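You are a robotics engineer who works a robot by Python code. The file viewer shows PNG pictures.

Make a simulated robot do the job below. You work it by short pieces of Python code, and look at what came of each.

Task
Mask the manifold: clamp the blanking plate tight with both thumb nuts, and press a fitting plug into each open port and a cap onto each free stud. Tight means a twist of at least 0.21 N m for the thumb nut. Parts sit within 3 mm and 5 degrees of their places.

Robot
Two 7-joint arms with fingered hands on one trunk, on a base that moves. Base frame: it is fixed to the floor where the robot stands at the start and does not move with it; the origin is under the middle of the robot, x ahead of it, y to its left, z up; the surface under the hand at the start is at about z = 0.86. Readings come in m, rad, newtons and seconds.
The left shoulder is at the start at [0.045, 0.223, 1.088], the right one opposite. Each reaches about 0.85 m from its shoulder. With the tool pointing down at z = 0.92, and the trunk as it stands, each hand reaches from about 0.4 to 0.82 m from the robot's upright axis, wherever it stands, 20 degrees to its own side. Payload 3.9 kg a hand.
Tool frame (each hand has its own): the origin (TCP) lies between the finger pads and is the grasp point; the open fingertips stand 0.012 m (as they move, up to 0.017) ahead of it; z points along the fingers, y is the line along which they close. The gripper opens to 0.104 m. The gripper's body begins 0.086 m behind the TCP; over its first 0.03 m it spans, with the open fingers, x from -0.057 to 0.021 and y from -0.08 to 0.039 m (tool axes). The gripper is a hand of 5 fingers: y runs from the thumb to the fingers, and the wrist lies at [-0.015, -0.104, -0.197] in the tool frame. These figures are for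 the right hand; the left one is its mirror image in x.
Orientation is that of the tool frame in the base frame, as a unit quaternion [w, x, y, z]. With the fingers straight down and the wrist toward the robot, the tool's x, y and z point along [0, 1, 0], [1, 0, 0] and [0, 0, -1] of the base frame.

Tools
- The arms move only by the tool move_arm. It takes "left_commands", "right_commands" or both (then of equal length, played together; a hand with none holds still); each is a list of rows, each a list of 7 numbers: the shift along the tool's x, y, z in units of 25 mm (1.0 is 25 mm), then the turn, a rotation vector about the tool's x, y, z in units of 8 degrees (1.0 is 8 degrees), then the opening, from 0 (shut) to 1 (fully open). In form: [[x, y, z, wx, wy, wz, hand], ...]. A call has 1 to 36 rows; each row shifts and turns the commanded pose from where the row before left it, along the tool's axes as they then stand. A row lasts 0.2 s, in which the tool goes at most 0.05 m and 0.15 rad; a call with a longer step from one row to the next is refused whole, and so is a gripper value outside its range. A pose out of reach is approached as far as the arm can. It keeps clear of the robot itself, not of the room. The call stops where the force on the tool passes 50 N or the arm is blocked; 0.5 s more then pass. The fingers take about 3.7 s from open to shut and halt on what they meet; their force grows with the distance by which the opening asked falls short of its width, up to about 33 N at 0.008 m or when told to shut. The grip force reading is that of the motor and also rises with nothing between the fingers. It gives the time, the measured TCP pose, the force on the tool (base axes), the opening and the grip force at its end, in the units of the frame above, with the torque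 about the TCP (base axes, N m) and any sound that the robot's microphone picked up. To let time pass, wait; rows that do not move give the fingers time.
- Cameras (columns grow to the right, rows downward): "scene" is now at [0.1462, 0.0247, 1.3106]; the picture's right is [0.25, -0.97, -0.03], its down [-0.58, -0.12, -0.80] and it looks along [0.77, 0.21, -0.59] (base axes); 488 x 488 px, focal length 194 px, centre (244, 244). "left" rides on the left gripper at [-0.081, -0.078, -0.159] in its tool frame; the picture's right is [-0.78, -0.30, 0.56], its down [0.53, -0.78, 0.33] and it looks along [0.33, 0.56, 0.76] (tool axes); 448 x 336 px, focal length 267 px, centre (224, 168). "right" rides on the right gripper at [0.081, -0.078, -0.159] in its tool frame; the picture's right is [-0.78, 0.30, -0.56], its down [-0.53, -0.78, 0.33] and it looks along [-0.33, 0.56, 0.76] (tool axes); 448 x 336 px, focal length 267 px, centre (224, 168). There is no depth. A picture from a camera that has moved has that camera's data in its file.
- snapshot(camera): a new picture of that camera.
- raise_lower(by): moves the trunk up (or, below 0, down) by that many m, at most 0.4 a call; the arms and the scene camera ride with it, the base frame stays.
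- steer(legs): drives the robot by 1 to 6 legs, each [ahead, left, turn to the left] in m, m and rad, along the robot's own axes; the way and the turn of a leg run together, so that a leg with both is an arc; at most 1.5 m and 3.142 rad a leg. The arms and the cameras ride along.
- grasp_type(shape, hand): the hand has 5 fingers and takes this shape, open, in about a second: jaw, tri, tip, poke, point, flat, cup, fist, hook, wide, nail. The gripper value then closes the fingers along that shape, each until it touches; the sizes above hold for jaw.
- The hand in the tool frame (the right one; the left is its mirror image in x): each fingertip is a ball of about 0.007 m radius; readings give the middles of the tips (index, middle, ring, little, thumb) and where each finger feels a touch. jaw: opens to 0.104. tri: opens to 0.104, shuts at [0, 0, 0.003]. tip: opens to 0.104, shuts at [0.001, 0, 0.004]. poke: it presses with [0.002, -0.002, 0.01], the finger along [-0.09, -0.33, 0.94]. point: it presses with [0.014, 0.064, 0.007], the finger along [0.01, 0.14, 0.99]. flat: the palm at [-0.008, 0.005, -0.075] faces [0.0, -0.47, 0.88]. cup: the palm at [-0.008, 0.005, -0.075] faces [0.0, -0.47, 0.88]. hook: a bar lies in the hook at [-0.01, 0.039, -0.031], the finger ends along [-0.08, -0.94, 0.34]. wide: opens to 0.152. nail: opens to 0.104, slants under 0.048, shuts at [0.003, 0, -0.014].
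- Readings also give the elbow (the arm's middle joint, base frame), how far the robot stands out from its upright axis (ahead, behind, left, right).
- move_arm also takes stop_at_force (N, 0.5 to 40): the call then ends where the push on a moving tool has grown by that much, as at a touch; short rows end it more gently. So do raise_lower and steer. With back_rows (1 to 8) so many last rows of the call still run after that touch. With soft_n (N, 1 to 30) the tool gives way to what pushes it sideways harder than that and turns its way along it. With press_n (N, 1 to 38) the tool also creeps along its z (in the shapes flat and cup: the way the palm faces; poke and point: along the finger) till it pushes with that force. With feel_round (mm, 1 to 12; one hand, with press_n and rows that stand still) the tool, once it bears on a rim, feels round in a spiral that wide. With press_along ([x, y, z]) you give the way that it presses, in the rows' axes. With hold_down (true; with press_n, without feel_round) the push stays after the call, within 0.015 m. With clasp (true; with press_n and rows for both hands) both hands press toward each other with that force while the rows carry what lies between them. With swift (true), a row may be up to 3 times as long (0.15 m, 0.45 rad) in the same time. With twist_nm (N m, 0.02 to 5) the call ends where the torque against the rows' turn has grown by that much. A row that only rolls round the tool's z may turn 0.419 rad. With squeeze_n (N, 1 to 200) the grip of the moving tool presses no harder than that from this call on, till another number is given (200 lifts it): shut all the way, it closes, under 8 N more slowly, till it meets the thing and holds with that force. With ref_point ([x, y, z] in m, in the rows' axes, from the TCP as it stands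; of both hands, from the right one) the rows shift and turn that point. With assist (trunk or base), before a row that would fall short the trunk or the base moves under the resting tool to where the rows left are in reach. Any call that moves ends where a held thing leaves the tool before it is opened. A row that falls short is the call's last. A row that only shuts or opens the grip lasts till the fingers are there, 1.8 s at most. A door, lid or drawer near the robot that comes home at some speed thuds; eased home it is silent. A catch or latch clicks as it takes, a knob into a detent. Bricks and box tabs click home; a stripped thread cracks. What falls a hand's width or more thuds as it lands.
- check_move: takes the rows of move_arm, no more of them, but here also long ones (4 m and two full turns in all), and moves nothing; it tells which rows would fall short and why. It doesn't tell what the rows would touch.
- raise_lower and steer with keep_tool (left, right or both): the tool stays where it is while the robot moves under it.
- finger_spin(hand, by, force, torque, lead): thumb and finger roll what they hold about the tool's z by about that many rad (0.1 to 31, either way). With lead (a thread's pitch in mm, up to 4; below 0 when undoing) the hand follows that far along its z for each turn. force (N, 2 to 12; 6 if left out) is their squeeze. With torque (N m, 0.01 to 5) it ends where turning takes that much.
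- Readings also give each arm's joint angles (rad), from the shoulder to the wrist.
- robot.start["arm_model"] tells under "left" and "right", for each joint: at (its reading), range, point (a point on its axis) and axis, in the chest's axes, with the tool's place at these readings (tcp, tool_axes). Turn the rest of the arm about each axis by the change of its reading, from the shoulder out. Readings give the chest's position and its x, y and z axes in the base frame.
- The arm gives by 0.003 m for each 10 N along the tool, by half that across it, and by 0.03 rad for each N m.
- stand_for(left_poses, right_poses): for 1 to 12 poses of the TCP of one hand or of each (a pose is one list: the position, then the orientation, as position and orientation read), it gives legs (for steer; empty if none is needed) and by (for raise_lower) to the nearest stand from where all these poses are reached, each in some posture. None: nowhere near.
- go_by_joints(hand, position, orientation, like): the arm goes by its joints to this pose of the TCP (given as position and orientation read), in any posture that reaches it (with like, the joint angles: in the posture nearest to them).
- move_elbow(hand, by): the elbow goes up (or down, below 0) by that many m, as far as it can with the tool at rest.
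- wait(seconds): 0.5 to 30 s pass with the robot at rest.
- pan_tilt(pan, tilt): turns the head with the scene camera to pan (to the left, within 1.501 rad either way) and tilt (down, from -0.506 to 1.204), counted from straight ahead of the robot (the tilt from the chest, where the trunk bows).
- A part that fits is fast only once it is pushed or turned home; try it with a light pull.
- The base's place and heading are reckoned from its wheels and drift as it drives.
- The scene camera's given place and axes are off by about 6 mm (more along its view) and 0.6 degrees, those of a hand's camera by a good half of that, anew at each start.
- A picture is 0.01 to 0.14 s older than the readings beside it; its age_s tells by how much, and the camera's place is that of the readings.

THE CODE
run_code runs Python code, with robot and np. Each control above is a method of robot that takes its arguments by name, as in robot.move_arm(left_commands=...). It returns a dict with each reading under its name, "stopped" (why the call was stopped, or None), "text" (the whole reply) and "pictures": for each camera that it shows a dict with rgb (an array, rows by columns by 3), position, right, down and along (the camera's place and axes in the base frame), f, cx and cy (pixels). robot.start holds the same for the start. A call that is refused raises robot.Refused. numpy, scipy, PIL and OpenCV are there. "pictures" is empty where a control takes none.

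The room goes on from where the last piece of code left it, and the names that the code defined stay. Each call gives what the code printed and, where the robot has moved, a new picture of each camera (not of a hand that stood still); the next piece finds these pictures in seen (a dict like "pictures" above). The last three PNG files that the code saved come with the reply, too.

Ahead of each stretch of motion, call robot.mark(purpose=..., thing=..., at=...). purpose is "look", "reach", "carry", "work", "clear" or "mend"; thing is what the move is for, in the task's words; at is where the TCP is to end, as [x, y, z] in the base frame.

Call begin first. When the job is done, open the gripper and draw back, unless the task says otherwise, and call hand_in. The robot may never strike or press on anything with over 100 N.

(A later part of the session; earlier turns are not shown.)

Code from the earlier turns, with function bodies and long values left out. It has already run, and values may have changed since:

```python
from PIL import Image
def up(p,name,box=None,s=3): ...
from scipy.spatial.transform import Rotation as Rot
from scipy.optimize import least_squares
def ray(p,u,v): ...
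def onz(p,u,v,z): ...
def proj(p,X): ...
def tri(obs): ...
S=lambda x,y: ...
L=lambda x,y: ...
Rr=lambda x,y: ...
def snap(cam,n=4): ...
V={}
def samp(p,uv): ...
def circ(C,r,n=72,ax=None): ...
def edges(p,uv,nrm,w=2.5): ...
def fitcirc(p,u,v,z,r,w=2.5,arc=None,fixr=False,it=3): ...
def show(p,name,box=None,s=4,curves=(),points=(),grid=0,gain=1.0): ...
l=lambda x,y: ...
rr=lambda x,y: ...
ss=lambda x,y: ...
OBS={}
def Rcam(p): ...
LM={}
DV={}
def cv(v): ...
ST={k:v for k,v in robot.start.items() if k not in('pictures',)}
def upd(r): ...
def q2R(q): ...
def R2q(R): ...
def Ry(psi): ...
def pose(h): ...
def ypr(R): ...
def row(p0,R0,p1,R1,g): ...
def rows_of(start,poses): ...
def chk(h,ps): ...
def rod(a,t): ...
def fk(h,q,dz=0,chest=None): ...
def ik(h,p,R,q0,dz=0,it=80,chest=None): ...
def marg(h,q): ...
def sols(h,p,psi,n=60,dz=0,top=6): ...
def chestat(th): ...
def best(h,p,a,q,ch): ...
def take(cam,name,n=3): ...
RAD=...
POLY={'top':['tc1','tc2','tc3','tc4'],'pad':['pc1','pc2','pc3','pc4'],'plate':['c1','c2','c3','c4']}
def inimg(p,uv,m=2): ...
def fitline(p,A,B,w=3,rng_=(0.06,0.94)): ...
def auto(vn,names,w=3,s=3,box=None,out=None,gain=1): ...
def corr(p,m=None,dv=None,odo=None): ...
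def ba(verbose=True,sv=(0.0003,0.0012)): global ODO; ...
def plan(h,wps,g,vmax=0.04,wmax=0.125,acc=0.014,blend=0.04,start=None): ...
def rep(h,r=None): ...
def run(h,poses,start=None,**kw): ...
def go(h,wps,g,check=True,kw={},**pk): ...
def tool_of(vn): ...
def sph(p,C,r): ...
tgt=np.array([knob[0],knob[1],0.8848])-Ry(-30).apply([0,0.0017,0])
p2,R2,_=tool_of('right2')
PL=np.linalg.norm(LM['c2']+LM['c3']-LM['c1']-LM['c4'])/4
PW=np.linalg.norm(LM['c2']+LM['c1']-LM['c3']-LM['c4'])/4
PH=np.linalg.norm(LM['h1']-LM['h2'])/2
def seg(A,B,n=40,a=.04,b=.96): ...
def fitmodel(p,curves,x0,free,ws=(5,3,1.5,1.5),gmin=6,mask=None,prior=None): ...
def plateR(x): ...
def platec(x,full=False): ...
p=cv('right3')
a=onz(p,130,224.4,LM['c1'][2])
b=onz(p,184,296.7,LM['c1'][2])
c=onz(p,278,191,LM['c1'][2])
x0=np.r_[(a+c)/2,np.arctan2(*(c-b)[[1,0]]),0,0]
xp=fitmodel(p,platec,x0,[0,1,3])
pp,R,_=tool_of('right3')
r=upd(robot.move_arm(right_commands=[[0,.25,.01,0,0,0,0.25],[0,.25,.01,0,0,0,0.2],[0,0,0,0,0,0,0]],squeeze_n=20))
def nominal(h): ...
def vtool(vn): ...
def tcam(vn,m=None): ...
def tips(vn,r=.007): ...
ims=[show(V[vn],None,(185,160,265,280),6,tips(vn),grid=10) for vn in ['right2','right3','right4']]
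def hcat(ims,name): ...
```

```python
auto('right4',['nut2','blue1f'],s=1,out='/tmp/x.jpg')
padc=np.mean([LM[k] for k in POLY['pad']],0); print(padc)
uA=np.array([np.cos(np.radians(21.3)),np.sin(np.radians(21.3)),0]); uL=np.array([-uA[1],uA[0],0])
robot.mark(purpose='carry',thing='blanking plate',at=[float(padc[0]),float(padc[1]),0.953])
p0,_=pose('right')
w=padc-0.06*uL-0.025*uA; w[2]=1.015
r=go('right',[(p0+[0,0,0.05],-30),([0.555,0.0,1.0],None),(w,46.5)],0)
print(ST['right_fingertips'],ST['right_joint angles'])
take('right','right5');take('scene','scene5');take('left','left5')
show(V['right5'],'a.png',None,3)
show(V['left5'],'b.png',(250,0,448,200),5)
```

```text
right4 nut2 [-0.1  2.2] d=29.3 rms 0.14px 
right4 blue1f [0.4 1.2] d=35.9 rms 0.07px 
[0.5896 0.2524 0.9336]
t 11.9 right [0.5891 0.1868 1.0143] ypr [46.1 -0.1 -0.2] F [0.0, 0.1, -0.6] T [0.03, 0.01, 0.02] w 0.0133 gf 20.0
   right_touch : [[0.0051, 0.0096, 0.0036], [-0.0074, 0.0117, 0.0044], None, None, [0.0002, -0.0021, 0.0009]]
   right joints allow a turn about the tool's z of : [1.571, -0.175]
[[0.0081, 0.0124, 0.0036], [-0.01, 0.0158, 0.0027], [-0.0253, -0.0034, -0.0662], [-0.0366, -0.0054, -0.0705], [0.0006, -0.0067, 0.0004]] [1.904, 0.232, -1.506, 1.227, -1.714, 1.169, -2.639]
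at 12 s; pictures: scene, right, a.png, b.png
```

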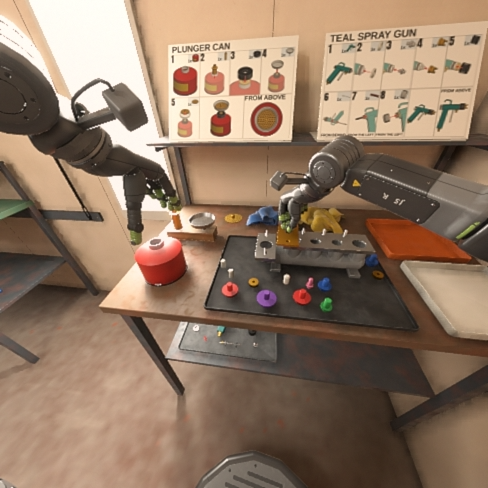

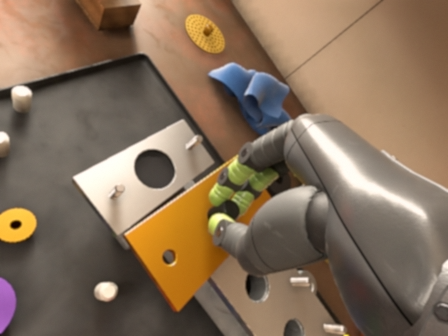

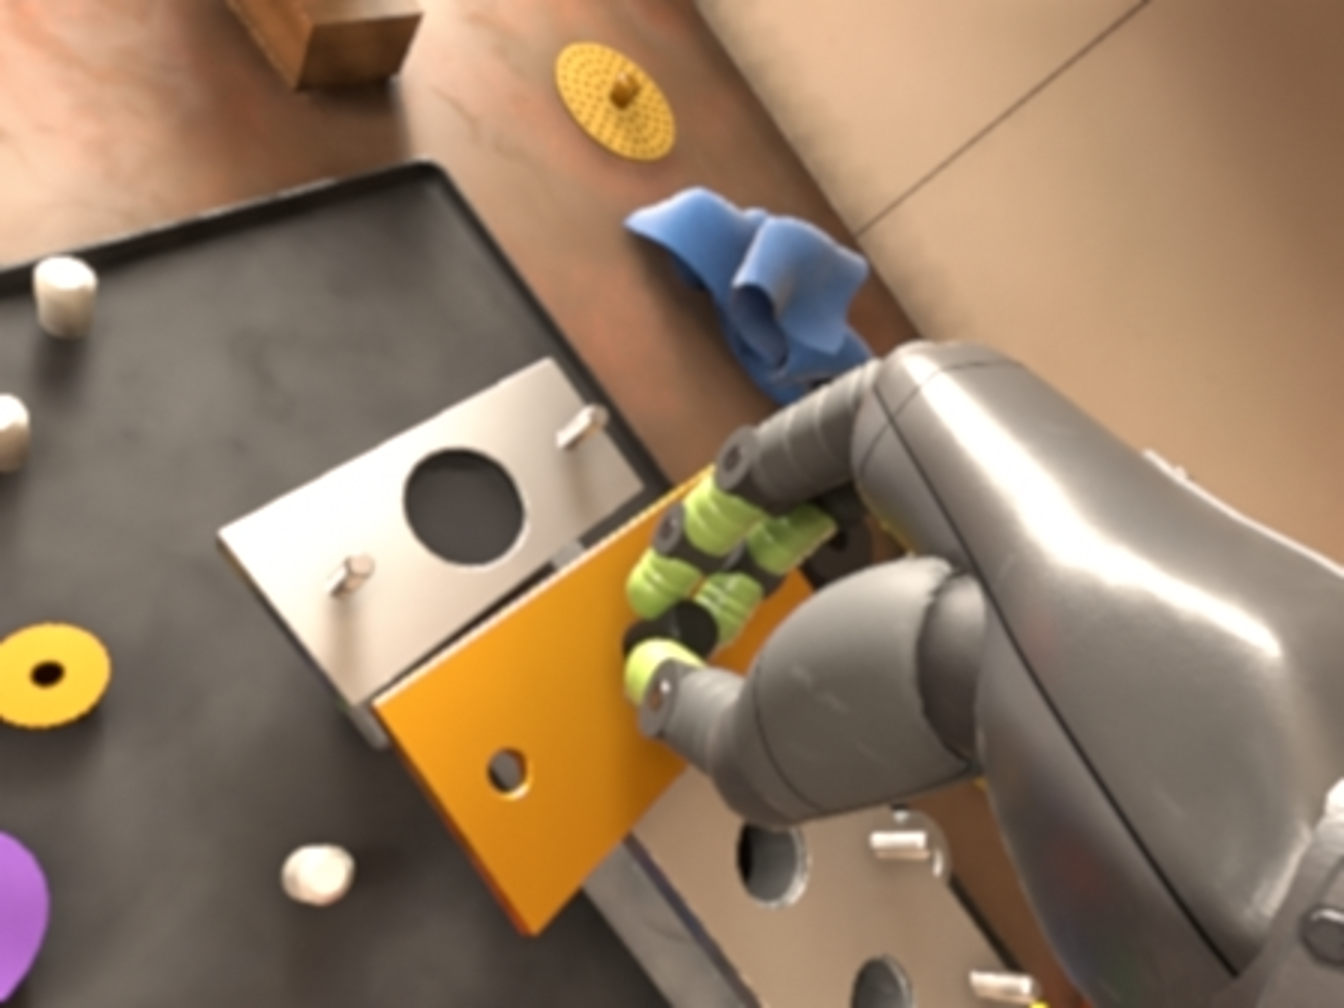

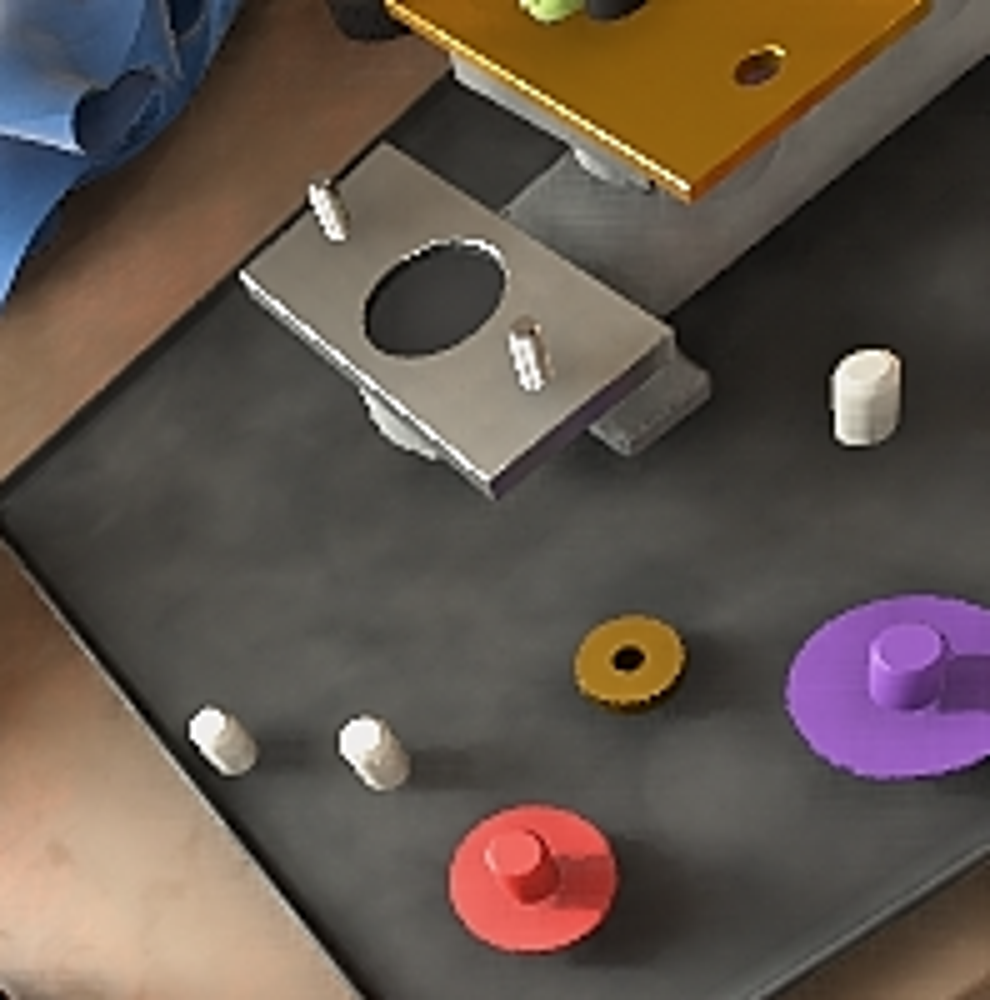

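```python
auto('right5',['nut1','big','pad','port2','purplef'],s=3,w=4,out='c.png')
auto('left5',['big','nut1','red1f','purplef','pad'],out='/tmp/x.jpg')
auto('scene5',['big','red1f','purplef','red2f','blue1f','pad','port4'],out='/tmp/x.jpg',w=2)
SV=(0.0006,0.0012)
ba(verbose=['pc1','pc2','pc3','pc4','big','nut1','port2','c1'],sv=SV)
p=cv('right5'); pt,Rt=vtool('right5'); print('tool',pt,ypr(Rt))
x0=np.r_[pt+Rt.apply([-.001,.005,.0148]),np.radians(21),0,0]
xp=fitmodel(p,platec,x0,range(6)); print(xp,np.degrees(xp[3:]),'in tool',Rt.inv().apply(xp[:3]-pt))
padc=np.mean([LM[k] for k in POLY['pad']],0); ax=LM['pc1']+LM['pc2']-LM['pc3']-LM['pc4']; ax/=np.linalg.norm(ax); print(padc,np.degrees(np.arctan2(ax[1],ax[0])))
studs=[circ(padc+s*PH*ax+[0,0,z],.003) for s in(-1,1) for z in (0,.02)]
show(p,'a.png',(60,110,290,320),5.5,[proj(p,c) for c in platec(xp,True)+studs])
p=cv('left5');show(p,'b.png',(280,0,448,110),8,[proj(p,c) for c in platec(xp,True)+studs])
```

```text
right5 nut1 [-0.3  1.6] d=29.2 rms 0.06px 
right5 big [-1.2  1.5] d=40.6 rms 0.09px 
right5 pc1 [-1.7 -2.2] 42 50
right5 pc2 [2.4 3.7] 48 42
right5 pc3 [-0.9 -0.5] 50 48
right5 pc4 [-1.6 -1.7] 50 50
right5 port2 [-1.   1.5] d=28.7 rms 0.30px 
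out purplef
left5 big [-1.4 -1.5] d=41.5 rms 0.12px 
left5 nut1 [-1.3 -1.4] d=28.5 rms 0.09px 
left5 red1f [-1.4 -1.5] d=44.9 rms 0.09px 
left5 purplef [-1.3 -1.6] d=53.0 rms 0.15px 
left5 pc1 [ 1.4 -0.3] 38 37
left5 pc2 [0.9 0.1] 48 38
left5 pc3 [1.3 0. ] 50 48
left5 pc4 [1.  0.3] 37 50
scene5 big [ 1.  -0.5] d=39.9 rms 0.16px 
scene5 red1f [ 0.7 -0.2] d=45.9 rms 0.09px 
scene5 purplef [ 0.4 -0.5] d=53.3 rms 0.10px 
scene5 red2f [ 0.5 -0.6] d=46.1 rms 0.11px 
scene5 blue1f [ 0.7 -0.6] d=36.3 rms 0.11px 
scene5 pc1 [-0.4 -0.4] 46 48
scene5 pc2 [1.6 0.1] 36 46
scene5 pc3 [-0.2  0.1] 50 36
scene5 pc4 [-0.1 -0. ] 48 50
scene5 port4 [1.2 0.6] d=34.0 rms 0.23px 
cost 227.8 dof 229 odo [-0.0888  0.9291 -1.9494]
scene [-2.7  4.  -4.7 -7.4 -6.4 -5.9] +- [1.8 2.4 1.7 3.3 3.3 2.4]
left [-1.3 -0.8  0.6 -0.  -1.6  0.6] +- [1.6 1.4 1.9 2.8 2.9 2.7]
right [-0.2 -0.6  3.3 -0.6 -6.2  1.9] +- [1.4 1.1 1.7 2.4 2.3 2.6]
big [0.5882 0.2528 0.9339] [1.  1.  2.3]
c1 [0.5393 0.0153 0.8705] [0.8 0.8 2.3]
nut1 [0.475  0.2389 0.8794] [0.8 0.8 2.3]
pc1 [0.6384 0.3041 0.9339] [1.2 1.1 2.3]
pc2 [0.6611 0.2477 0.9339] [1.2 1.1 2.3]
pc3 [0.5388 0.2002 0.9339] [0.8 0.8 2.3]
pc4 [0.5161 0.2574 0.9339] [0.9 0.9 2.3]
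port2 [0.6422 0.1162 0.9582] [1.  1.  2.2]
  big resid left0 tc2 [-1.5  0.1]
  big resid right5 pc1 [1.  0.9]
  big resid right5 pc2 [-2.3 -4.2]
  big resid scene5 pc2 [-1.3 -0.2]
tool [0.5876 0.1867 1.0141] [46.128   0.031  -0.2076]
fit n 149 med 0.1 sd [0.14 0.05 0.35 1.34 8.26 3.9 ]
[ 0.5948  0.1905  0.9973  0.3242 -0.0343  0.0287] [18.5753 -1.9657  1.6425] in tool [-0.0025  0.0077  0.0169]
[0.5886 0.2524 0.9339] 21.06222977367675
at 12 s; pictures: c.png, a.png, b.png
```

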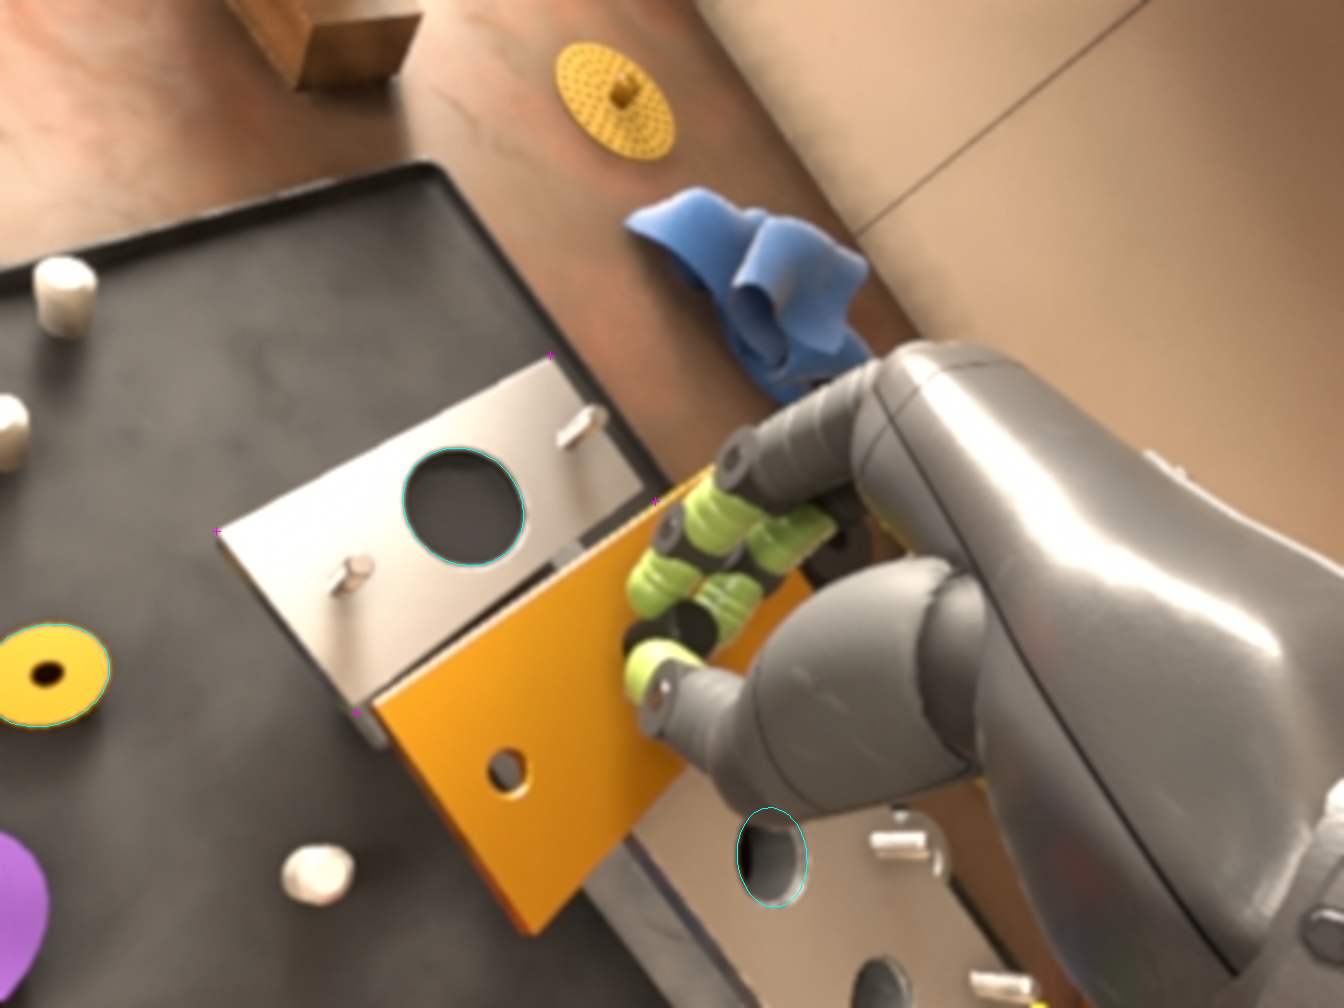

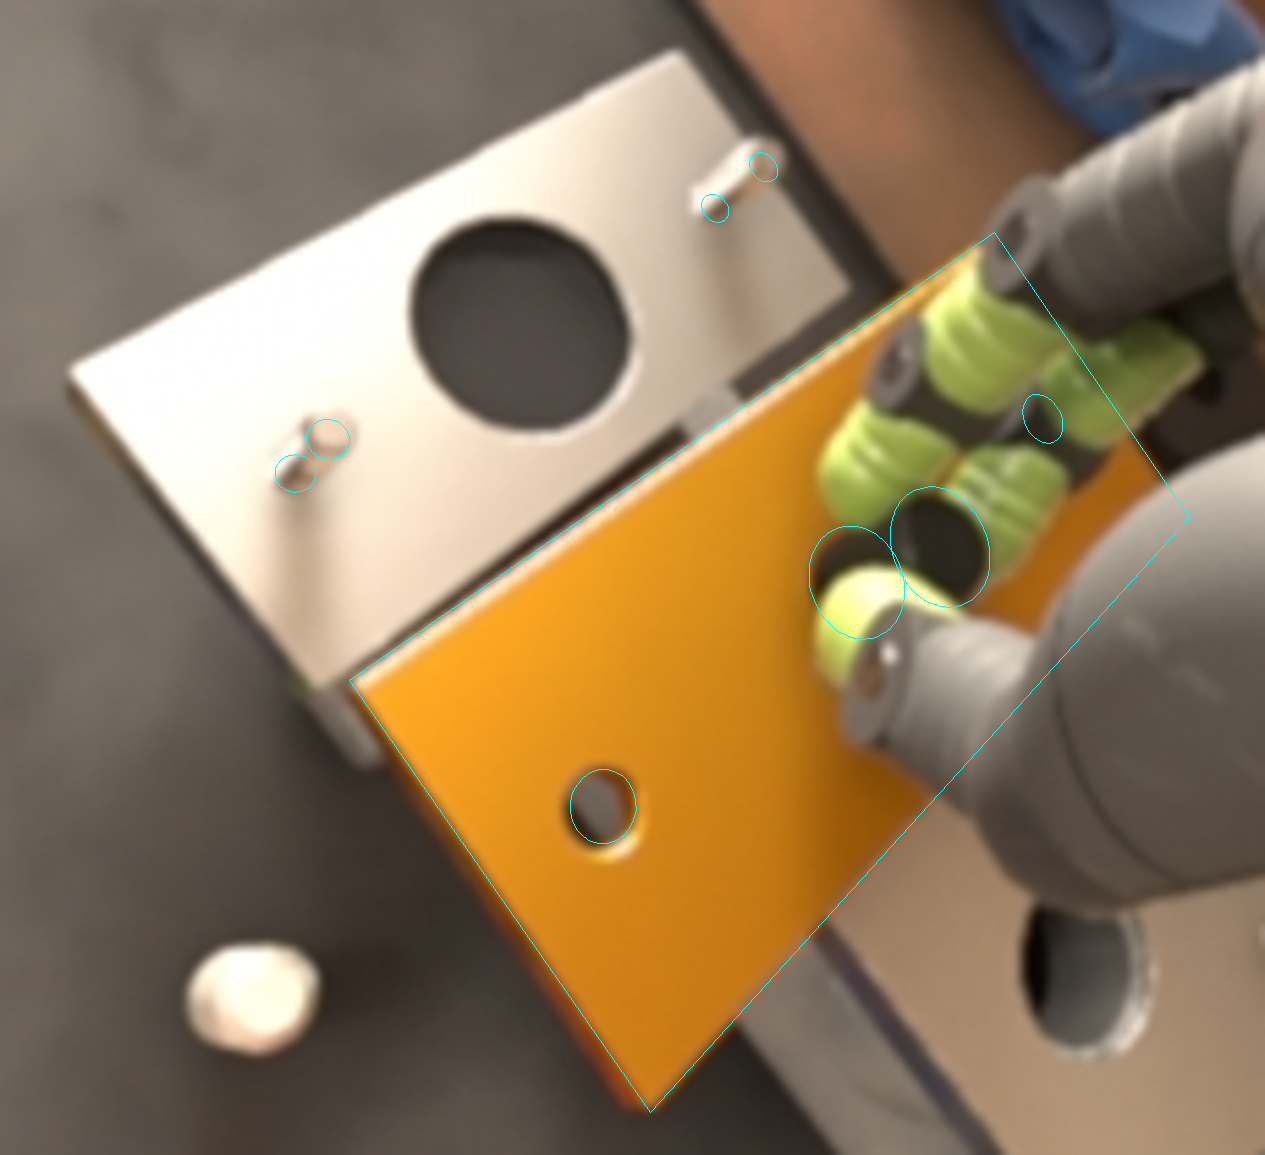

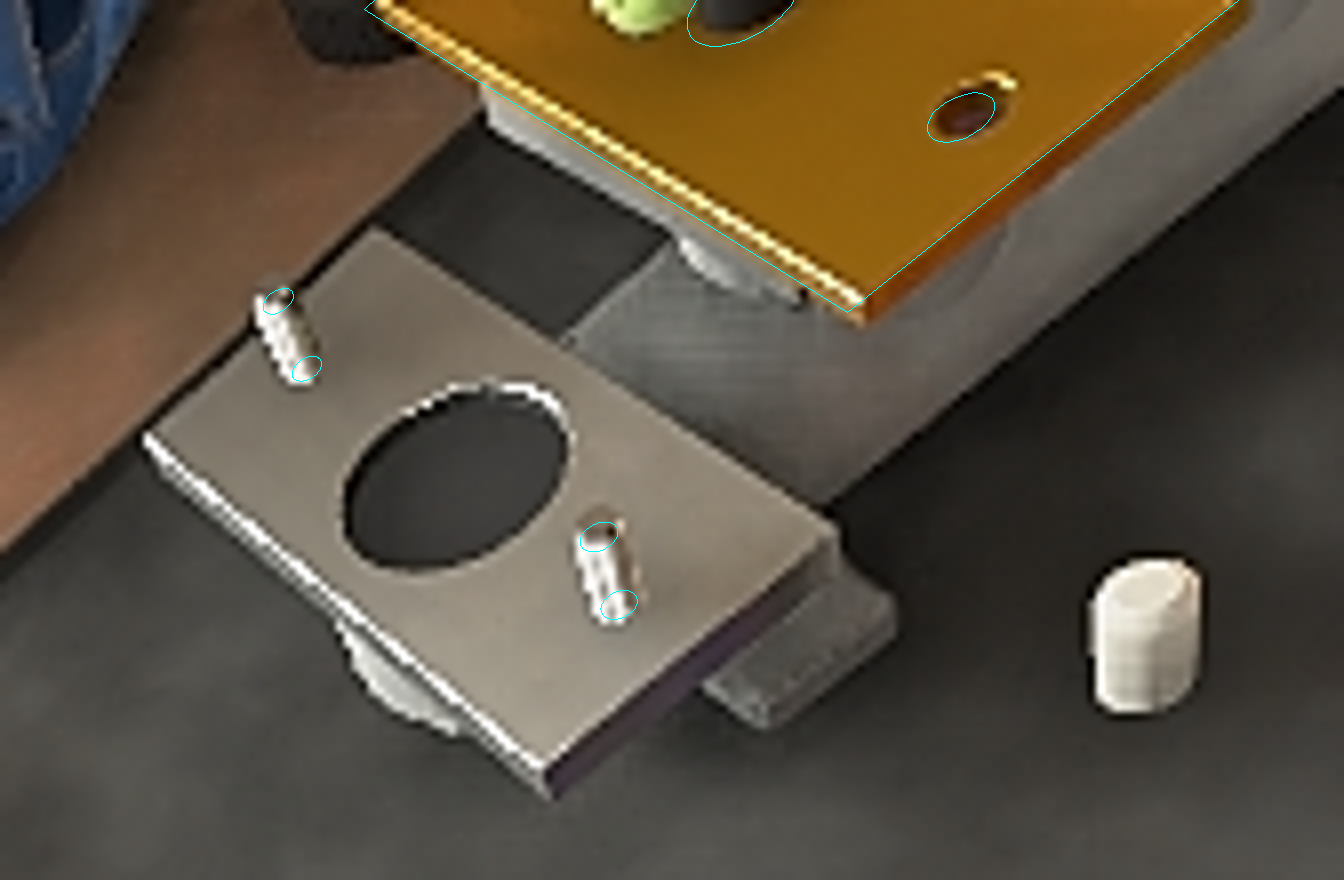

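```python
for k in [('right5','pc2'),('right5','pc3'),('scene5','pc2'),('scene5','pc3'),('left0','tc2'),('right5','port2')]: OBS.pop(k,None)
ba(verbose=False,sv=SV)
auto('right5',['nut1','big','pad'],s=3,w=1.8,out='/tmp/x.jpg')
auto('left0',['pad'],s=3,w=1.5,out='/tmp/x.jpg')
ba(verbose=['pc1','pc2','pc3','pc4','big','nut1','port2','c1'],sv=SV)
def fitmulti(items,x0,free,ws=(3,2,1.5,1.2),gmin=6,prior=None):
    x=np.array(x0,float); free=list(free)
    for w in ws:
        D=[]
        for p,curves in items:
            cs=[proj(p,c) for c in curves(x)]
            N=np.concatenate([(lambda t:np.stack([t[:,1],-t[:,0]],1)/np.linalg.norm(t,axis=1)[:,None])(np.gradient(c,axis=0)) for c in cs]); uv=np.concatenate(cs)
            e,g=edges(p,uv,N,w); D.append((p,curves,e,N,(g>gmin)&inimg(p,uv,3)))
        def f(y):
            xx=x.copy(); xx[free]=y
            r=np.concatenate([((np.concatenate([proj(p,c) for c in cu(xx)])-e)*N).sum(1)[ok] for p,cu,e,N,ok in D])
            return r if prior is None else np.r_[r,prior(xx)]
        s=least_squares(f,x[free],loss='cauchy',f_scale=0.15*w+0.1,x_scale=1e-3); x[free]=s.x
    print('fit n',[int(d[4].sum()) for d in D],'med',np.round(np.median(np.abs(s.fun)),2),'sd',np.round(0.4*np.sqrt(np.diag(np.linalg.pinv(s.jac.T@s.jac)))*1000,2))
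    return x
def pc_r(x):
    L_,W_=PL+x[6],PW+x[6]; c=[[-L_,W_,0],[L_,W_,0],[L_,-W_,0],[-L_,-W_,0]]
    return [x[:3]+plateR(x).apply(k) for k in [seg(c[0],c[1],60),seg(c[3],c[0]),seg(c[3],c[2],25,.02,.4),seg(c[3],c[2],6,.92,.98),seg(c[2],c[1],8,.04,.22)]]
def pc_l(x):
    L_,W_=PL+x[6],PW+x[6]; c=[[-L_,W_,0],[L_,W_,0],[L_,-W_,0],[-L_,-W_,0]]; c=np.array(c); d=np.array([0,0,-x[7]])
    return [x[:3]+plateR(x).apply(k) for k in [seg(c[3],c[0]),seg(c[3]+d,c[0]+d),seg(c[0]+d,c[1]+d,60)]]
pr,pl=cv('right5'),cv('left5'); pt,Rt=vtool('right5')
c0,_=tri([(pr,60+350/5.5,110+681/5.5),(pl,280+862/8,303/8)]); hh,e_=tri([(pr,60+606/5.5,110+814/5.5),(pl,280+972/8,107/8)]); print(c0,_,hh,e_)
x0=np.r_[xp,0,.004]; x0[:3]+=c0-platec(xp,True)[0][0]
xq=fitmulti([(pr,pc_r),(pl,pc_l)],x0,range(8),ws=(1.5,1.2,1,1)); print(xq,np.degrees(xq[3:6]),'in tool',Rt.inv().apply(xq[:3]-pt))
padc=np.mean([LM[k] for k in POLY['pad']],0); ax=LM['pc1']+LM['pc2']-LM['pc3']-LM['pc4']; ax/=np.linalg.norm(ax); print(padc,np.degrees(np.arctan2(ax[1],ax[0])))
studs=[circ(padc+s*PH*ax+[0,0,z],.004) for s in(-1,1) for z in (0,.021)]
hole=[xq[:3]+plateR(xq).apply(circ([-PH,0,0],.005))]
show(pr,'a.png',(60,110,290,320),5.5,[proj(pr,c) for c in pc_r(xq)+studs+hole+platec(xq,True)[3:]])
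show(pl,'b.png',(280,0,448,110),8,[proj(pl,c) for c in pc_l(xq)+studs+hole+platec(xq,True)[3:]])
```

```text
cost 106.9 dof 217 odo [-0.326  1.335 -2.589]
scene [-3.9  4.2 -4.4 -7.1 -4.9 -6.1] +- [1.8 2.4 1.7 3.4 3.3 2.4]
left [-0.5 -1.1 -0.1 -1.9 -3.8 -0.3] +- [1.6 1.4 1.9 2.9 3.  2.8]
right [-0.1 -0.1  2.3 -0.7 -6.   3.7] +- [1.4 1.1 1.8 2.4 2.4 2.7]
right5 nut1 [0.1 0. ] d=29.3 rms 0.06px 
right5 big [-0.2 -0.4] d=40.6 rms 0.09px 
right5 pc1 [-0.3 -0.4] 44 50
right5 pc2 [0.2 0.7] 45 44
right5 pc3 [-0.2  0.4] 50 45
right5 pc4 [0.2 0.2] 50 50
left0 pc1 [-0.5  0.6] 45 50
left0 pc2 [-0.1  0.2] 50 45
left0 pc3 [-0.   0.2] 50 50
left0 pc4 [0. 0.] 50 50
cost 108.2 dof 221 odo [-0.2489  1.4634 -2.8961]
scene [-3.4  4.1 -4.4 -7.4 -5.4 -6.1] +- [1.8 2.4 1.7 3.3 3.3 2.4]
left [-0.8 -1.3  0.6 -1.6 -2.2  0.2] +- [1.5 1.4 1.9 2.8 2.8 2.7]
right [ 0.  -0.1  2.6 -0.3 -6.4  2.7] +- [1.3 1.  1.7 2.4 2.3 2.6]
big [0.588  0.2528 0.9339] [1.  1.  2.2]
c1 [0.5387 0.0155 0.8708] [0.8 0.8 2.3]
nut1 [0.4747 0.2388 0.8794] [0.8 0.8 2.3]
pc1 [0.6382 0.3046 0.9339] [1.2 1.1 2.2]
pc2 [0.6604 0.2484 0.9339] [1.2 1.1 2.2]
pc3 [0.5384 0.2006 0.9339] [0.8 0.8 2.2]
pc4 [0.5161 0.2574 0.9339] [0.9 0.9 2.2]
port2 [0.6418 0.1161 0.9583] [1.  1.  2.2]
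  big resid left1 pc1 [-0.9  0.6]
[0.5245 0.1968 1.0002] [array([-0.19,  0.93]), array([-0.55,  0.05])] [0.5489 0.1737 0.9998] [array([ 0.01, -0.2 ]), array([ 0.13, -0.03])]
fit n [130, 137] med 0.1 sd [0.15 0.06 0.33 1.36 5.76 4.72 0.07 0.22]
[ 0.5945  0.1899  0.9985  0.3258 -0.0205  0.0153 -0.0001  0.0051] [18.6642 -1.1738  0.8758] in tool [-0.0026  0.0071  0.016 ]
[0.5883 0.2527 0.9339] 21.27833174580212
at 12 s; pictures: a.png, b.png
```

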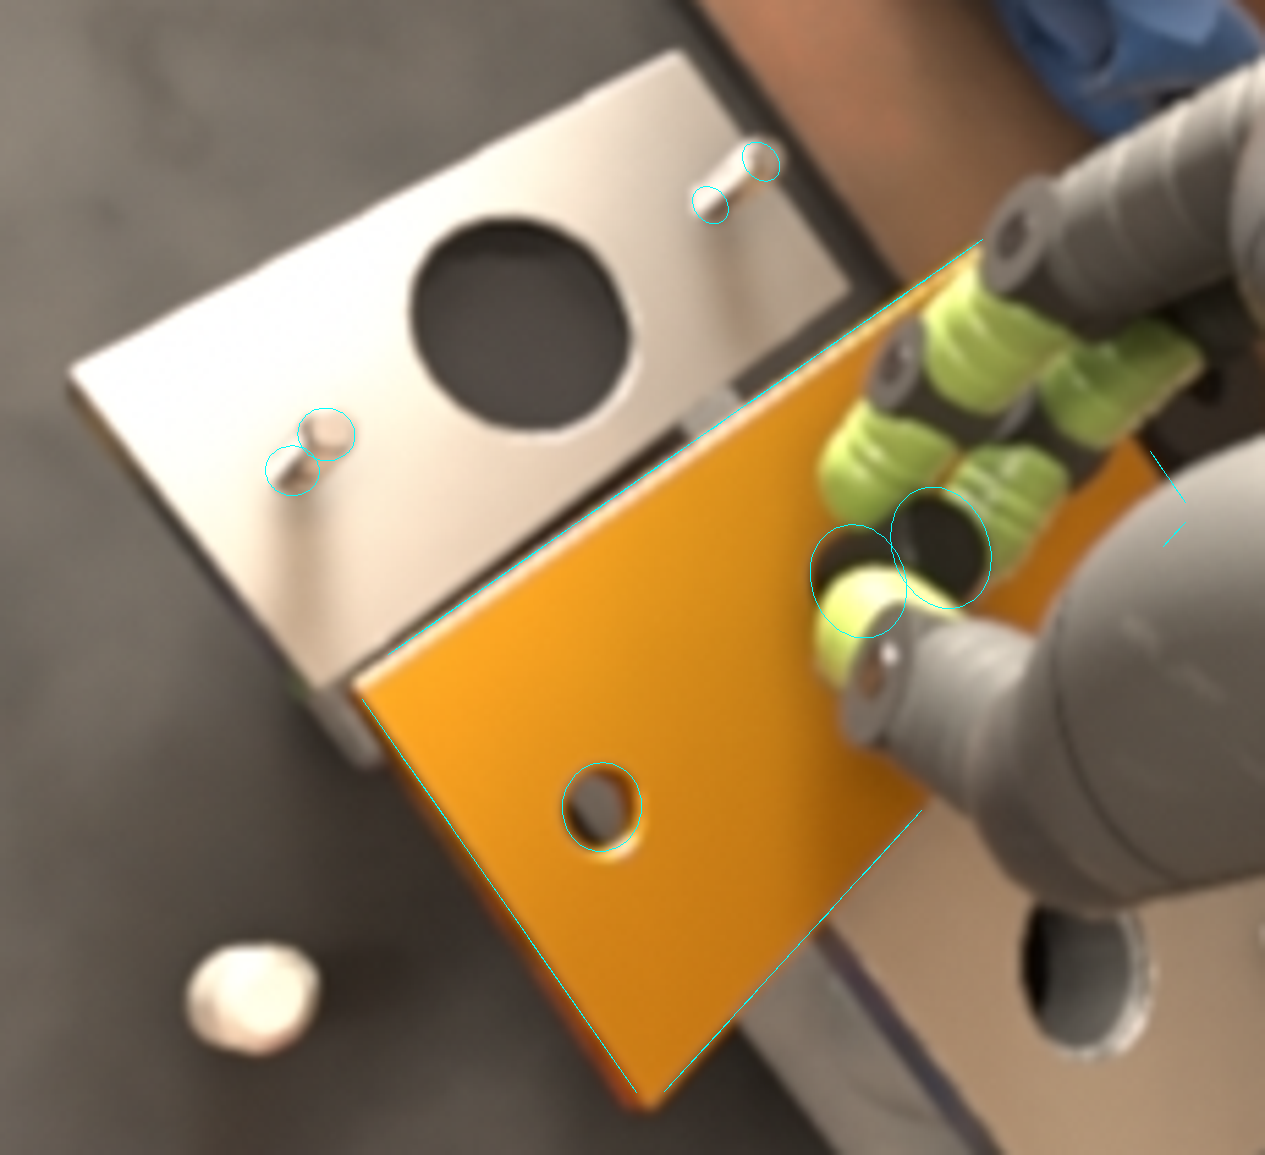

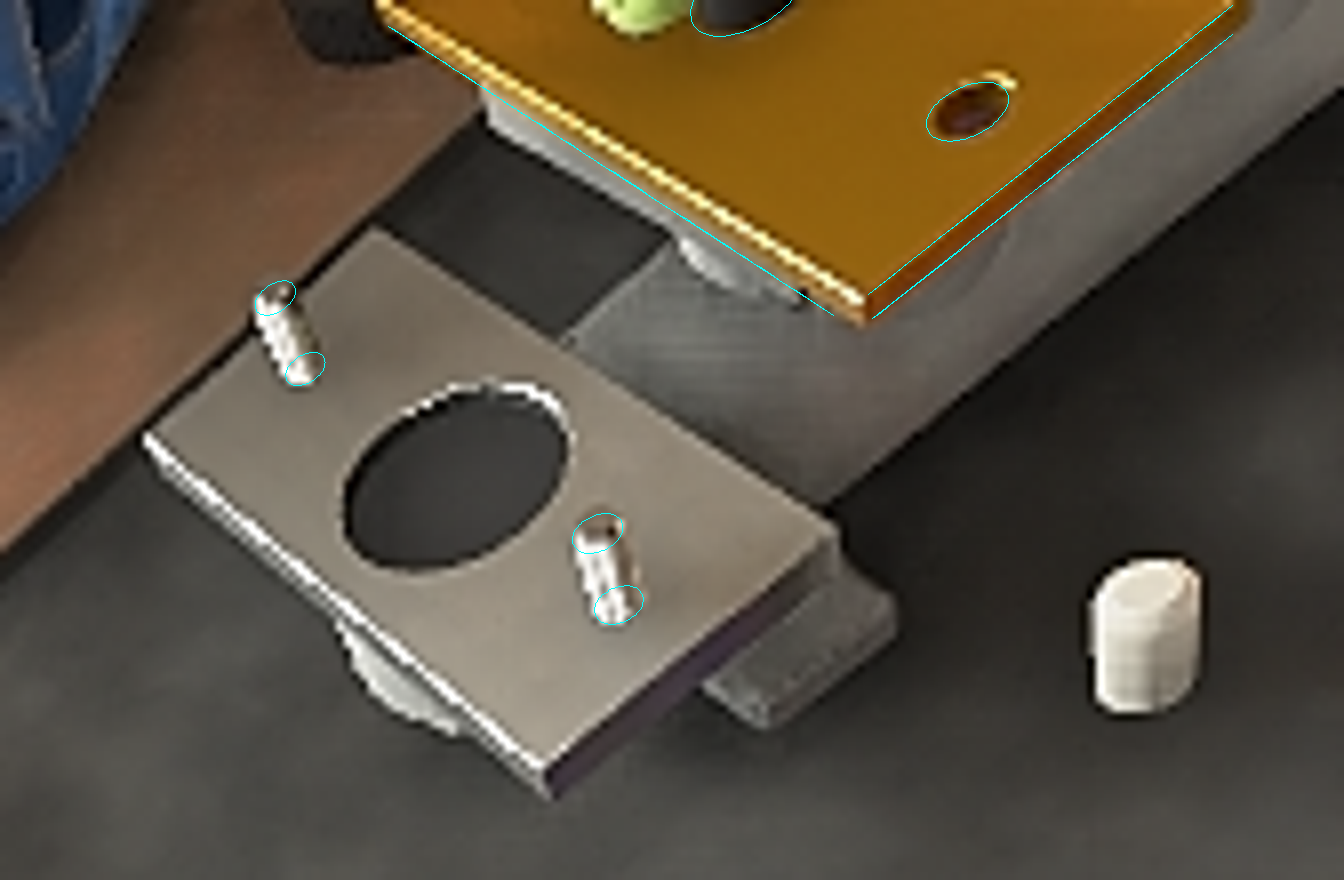

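```python
pt,Rt=vtool('right5')
dR=Rot.from_euler('z',21.28,degrees=True)*plateR(xq).inv()
newc=np.array([padc[0],padc[1],0.9645]); tp=newc+dR.apply(pt-xq[:3]); tR=dR*Rt; print(tp,ypr(tR))
ps=plan('right',[(tp+[0,0,0.02],tR),(tp,tR)],0,vmax=0.02,acc=0.007,start=(pt,Rt))
print(robot.check_move(right_commands=rows_of((pt,Rt),ps))['text'][:40])
r=run('right',ps,start=(pt,Rt))
take('right','right6');take('left','left6');take('scene','scene6')
def same(vn,ref):
    q=cv(ref); q['rgb']=V[vn]['rgb']; q['rgbf']=V[vn]['rgbf']; return q
pl=same('left6','left5'); pr=cv('right6')
x0=np.r_[newc,np.radians(21.28),0,0,xq[6:]]
show(pl,'b.png',(280,0,448,110),8,[proj(pl,c) for c in pc_l(x0)+studs+platec(x0,True)[1:3]]+[proj(pl,np.array([LM[k] for k in POLY['pad']]))])
show(pr,'a.png',None,3,[proj(pr,c) for c in pc_r(x0)+studs]+[proj(pr,np.array([LM[k] for k in POLY['pad']]))])
```

```text
[0.5813 0.2487 0.9803] [48.7156 -1.4379 -0.0239]
every row is in reach
right fingertips a
t 13.5 right [0.5832 0.251  0.979 ] ypr [48.7 -1.3 -0.1] F [-0.3, 0.1, -0.4] T [-0.01, 0.01, -0.01] w 0.0133 gf 20.0
   right_touch : [[0.0051, 0.0111, 0.0034], [-0.0072, 0.0115, 0.0044], None, None, [0.0002, -0.0018, 0.0004]]
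   right joints allow a turn about the tool's z of : [1.222, -0.175]
at 14 s; pictures: scene, right, b.png, a.png
```

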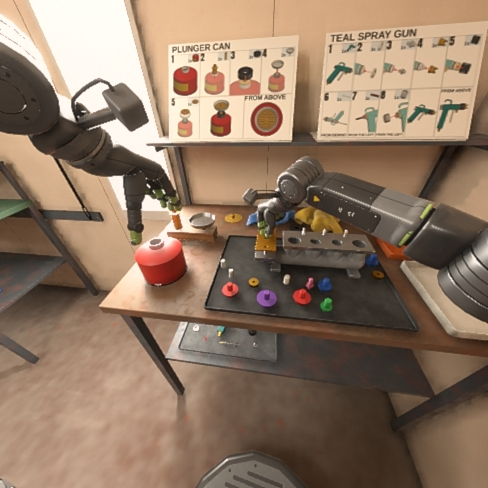

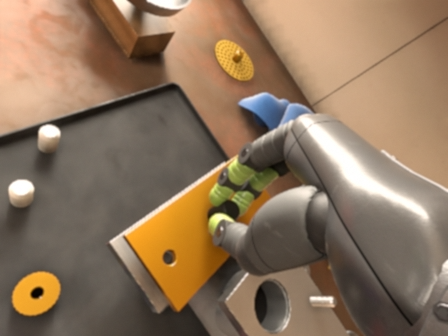

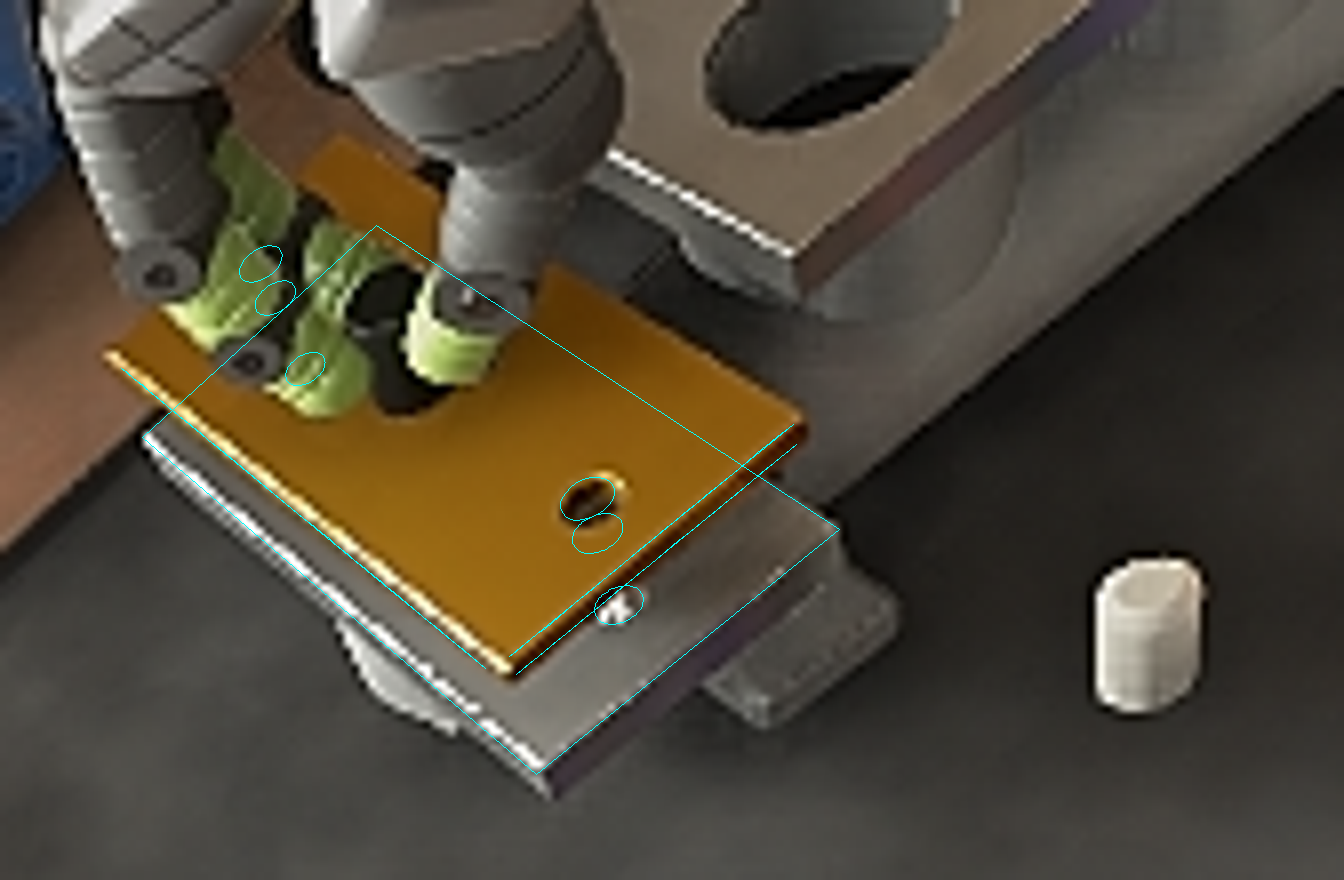

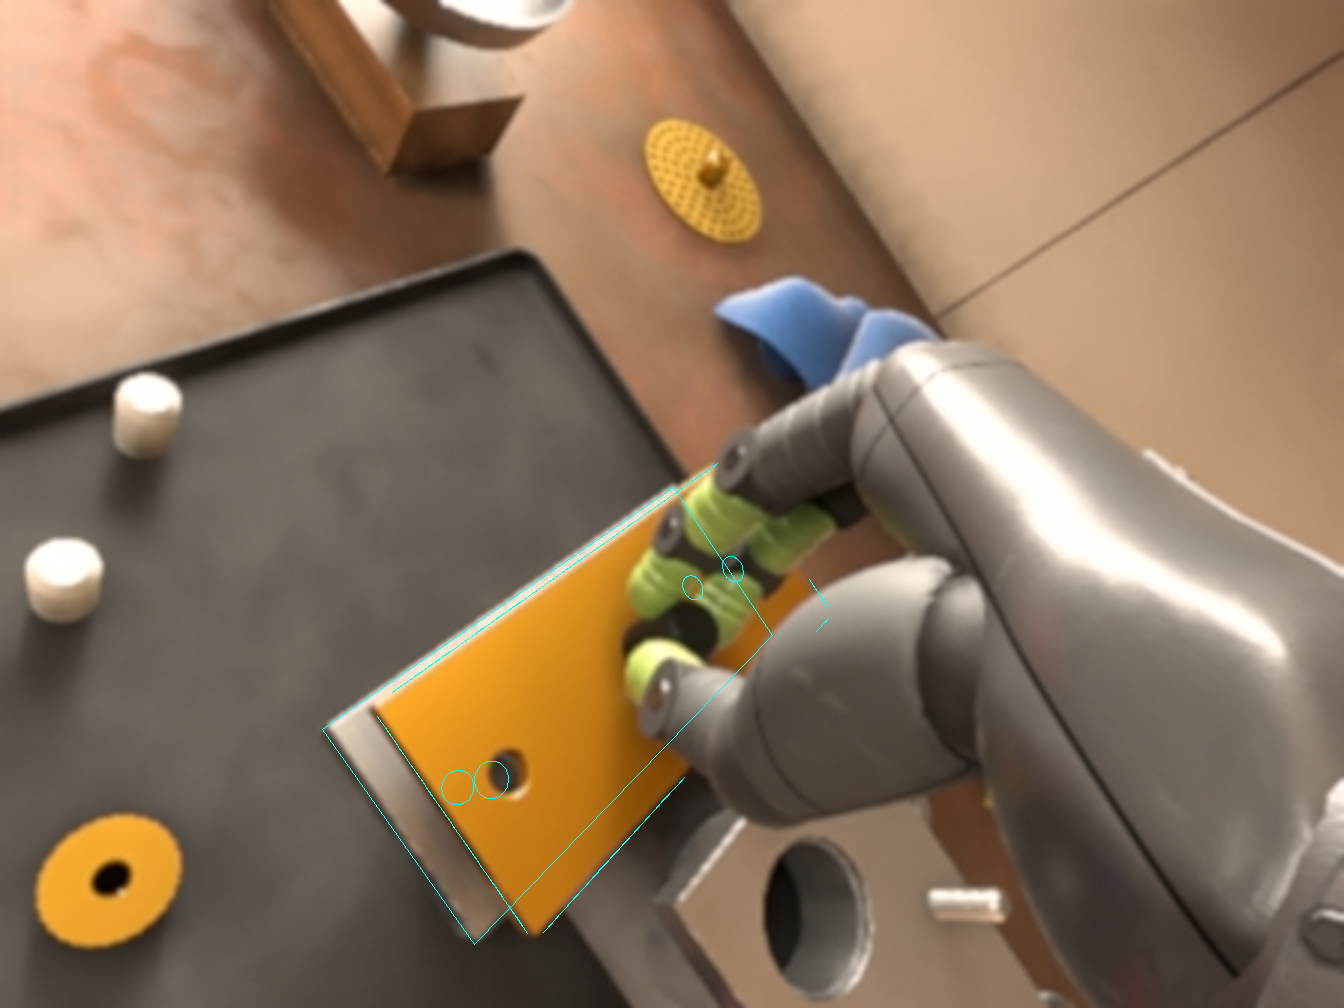

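```python
auto('right6',['nut1','port1'],w=2.5,out='/tmp/x.jpg')
OBS['right6','pc4']=(327/3,727/3,0.6)
auto('left6',['nut1','red1f','purplef','port1'],out='/tmp/x.jpg')
ba(verbose=['big','nut1','port1'],sv=SV)
pr,pl=cv('right6'),cv('left6'); pt,Rt=vtool('right6')
def pc_r2(x): return pc_r(x)[1:3]
def pc_l2(x):
    L_,W_=PL+x[6],PW+x[6]; c=np.array([[-L_,W_,0],[L_,W_,0],[L_,-W_,0],[-L_,-W_,0]])
    return pc_l(x)+[x[:3]+plateR(x).apply(k) for k in [seg(c[3],c[2],25,.03,.45),seg(c[3],c[2],10,.8,.97),seg(c[1],c[2],8,.04,.2),seg(c[2],c[1],8,.04,.18)]]
x6=fitmulti([(pr,pc_r2),(pl,pc_l2)],x0,range(6),ws=(1.5,1.2,1,1)); print(x6,np.degrees(x6[3:6]),'in tool',Rt.inv().apply(x6[:3]-pt))
padc=np.mean([LM[k] for k in POLY['pad']],0); print(padc,pt)
```

```text
right6 nut1 [0.9 0.8] d=29.0 rms 0.07px 
right6 port1 [1.6 0.6] d=37.7 rms 0.24px 
left6 nut1 [-0.8 -1. ] d=28.6 rms 0.08px 
left6 red1f [-0.9 -1. ] d=44.8 rms 0.09px 
left6 purplef [-0.8 -1. ] d=52.8 rms 0.11px 
left6 port1 [-0.4 -1.1] d=38.7 rms 0.08px 
cost 113.1 dof 235 odo [-0.5051  1.3371 -2.8412]
scene [-3.9  4.  -4.4 -6.9 -5.2 -5.8] +- [1.8 2.4 1.7 3.3 3.3 2.4]
left [-1.2 -1.3  0.7 -1.3 -3.3  0.7] +- [1.5 1.4 1.9 2.7 2.9 2.7]
right [-0.3 -0.1  2.3 -0.  -6.   3.5] +- [1.3 1.  1.7 2.4 2.1 2.6]
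big [0.5881 0.2532 0.9342] [1.  0.9 2.2]
nut1 [0.4748 0.2393 0.8796] [0.7 0.7 2.3]
port1 [0.6191 0.1746 0.9586] [0.9 0.9 2.2]
  big resid left1 pc1 [-0.9  0.6]
fit n [65, 191] med 0.1 sd [0.14 0.09 0.24 3.08 9.4  3.48]
[ 0.5887  0.2528  0.962   0.3706 -0.0094  0.0062 -0.0001  0.0051] [21.2346 -0.5396  0.3571] in tool [-0.0033  0.0067  0.0174]
[0.5884 0.2531 0.9342] [0.5815 0.2497 0.9793]
at 14 s; pictures: none, as the robot has not moved
```

```python
def rel(h,d,n,g,R=None):
    R=R or pose(h)[1]; v=R.inv().apply(np.array(d,float))/0.025/n
    return [[float(v[0]),float(v[1]),float(v[2]),0,0,0,float(g)] for _ in range(n)]
def mv(h,rows,**kw):
    r=upd(robot.move_arm(**{h+'_commands':rows},**kw)); rep(h,r); return r
r=mv('right',rel('right',[-.0003,.0003,-.003],1,0)+rel('right',[0,0,-.024],6,0),stop_at_force=4)
take('right','right7');take('left','left7')
pl=same('left7','left6'); x0=np.r_[padc+[0,0,.005],np.radians(21.28),0,0,xq[6:]]
show(pl,'b.png',(280,0,448,110),8,[proj(pl,c) for c in pc_l(x0)])
show(V['right7'],'a.png',(90,130,340,336),5)
```

```text
t 15.7 right [0.5822 0.2513 0.9565] ypr [48.7 -1.4 -0.2] F [0.3, -0.4, -0.5] T [-0.01, -0.05, -0.03] w 0.0141 gf 20.3
  STOPPED stopped in row 7 (right hand): the force on the tool changed by as much as was asked; the commanded pose now lies on the row's line, as far along as the tool got
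   right_touch : [[0.0053, 0.0096, 0.0023], [-0.006, 0.011, 0.0045], None, None, [-0.0002, -0.0017, 0.0013]]
   right joints allow a turn about the tool's z of : [1.222, -0.175]
   stopped in row 7 (right hand) : the force on the tool changed by as much as was asked; the commanded pose now lies on the row's line, as far along as the tool got
at 16 s; pictures: scene, right, b.png, a.png
```

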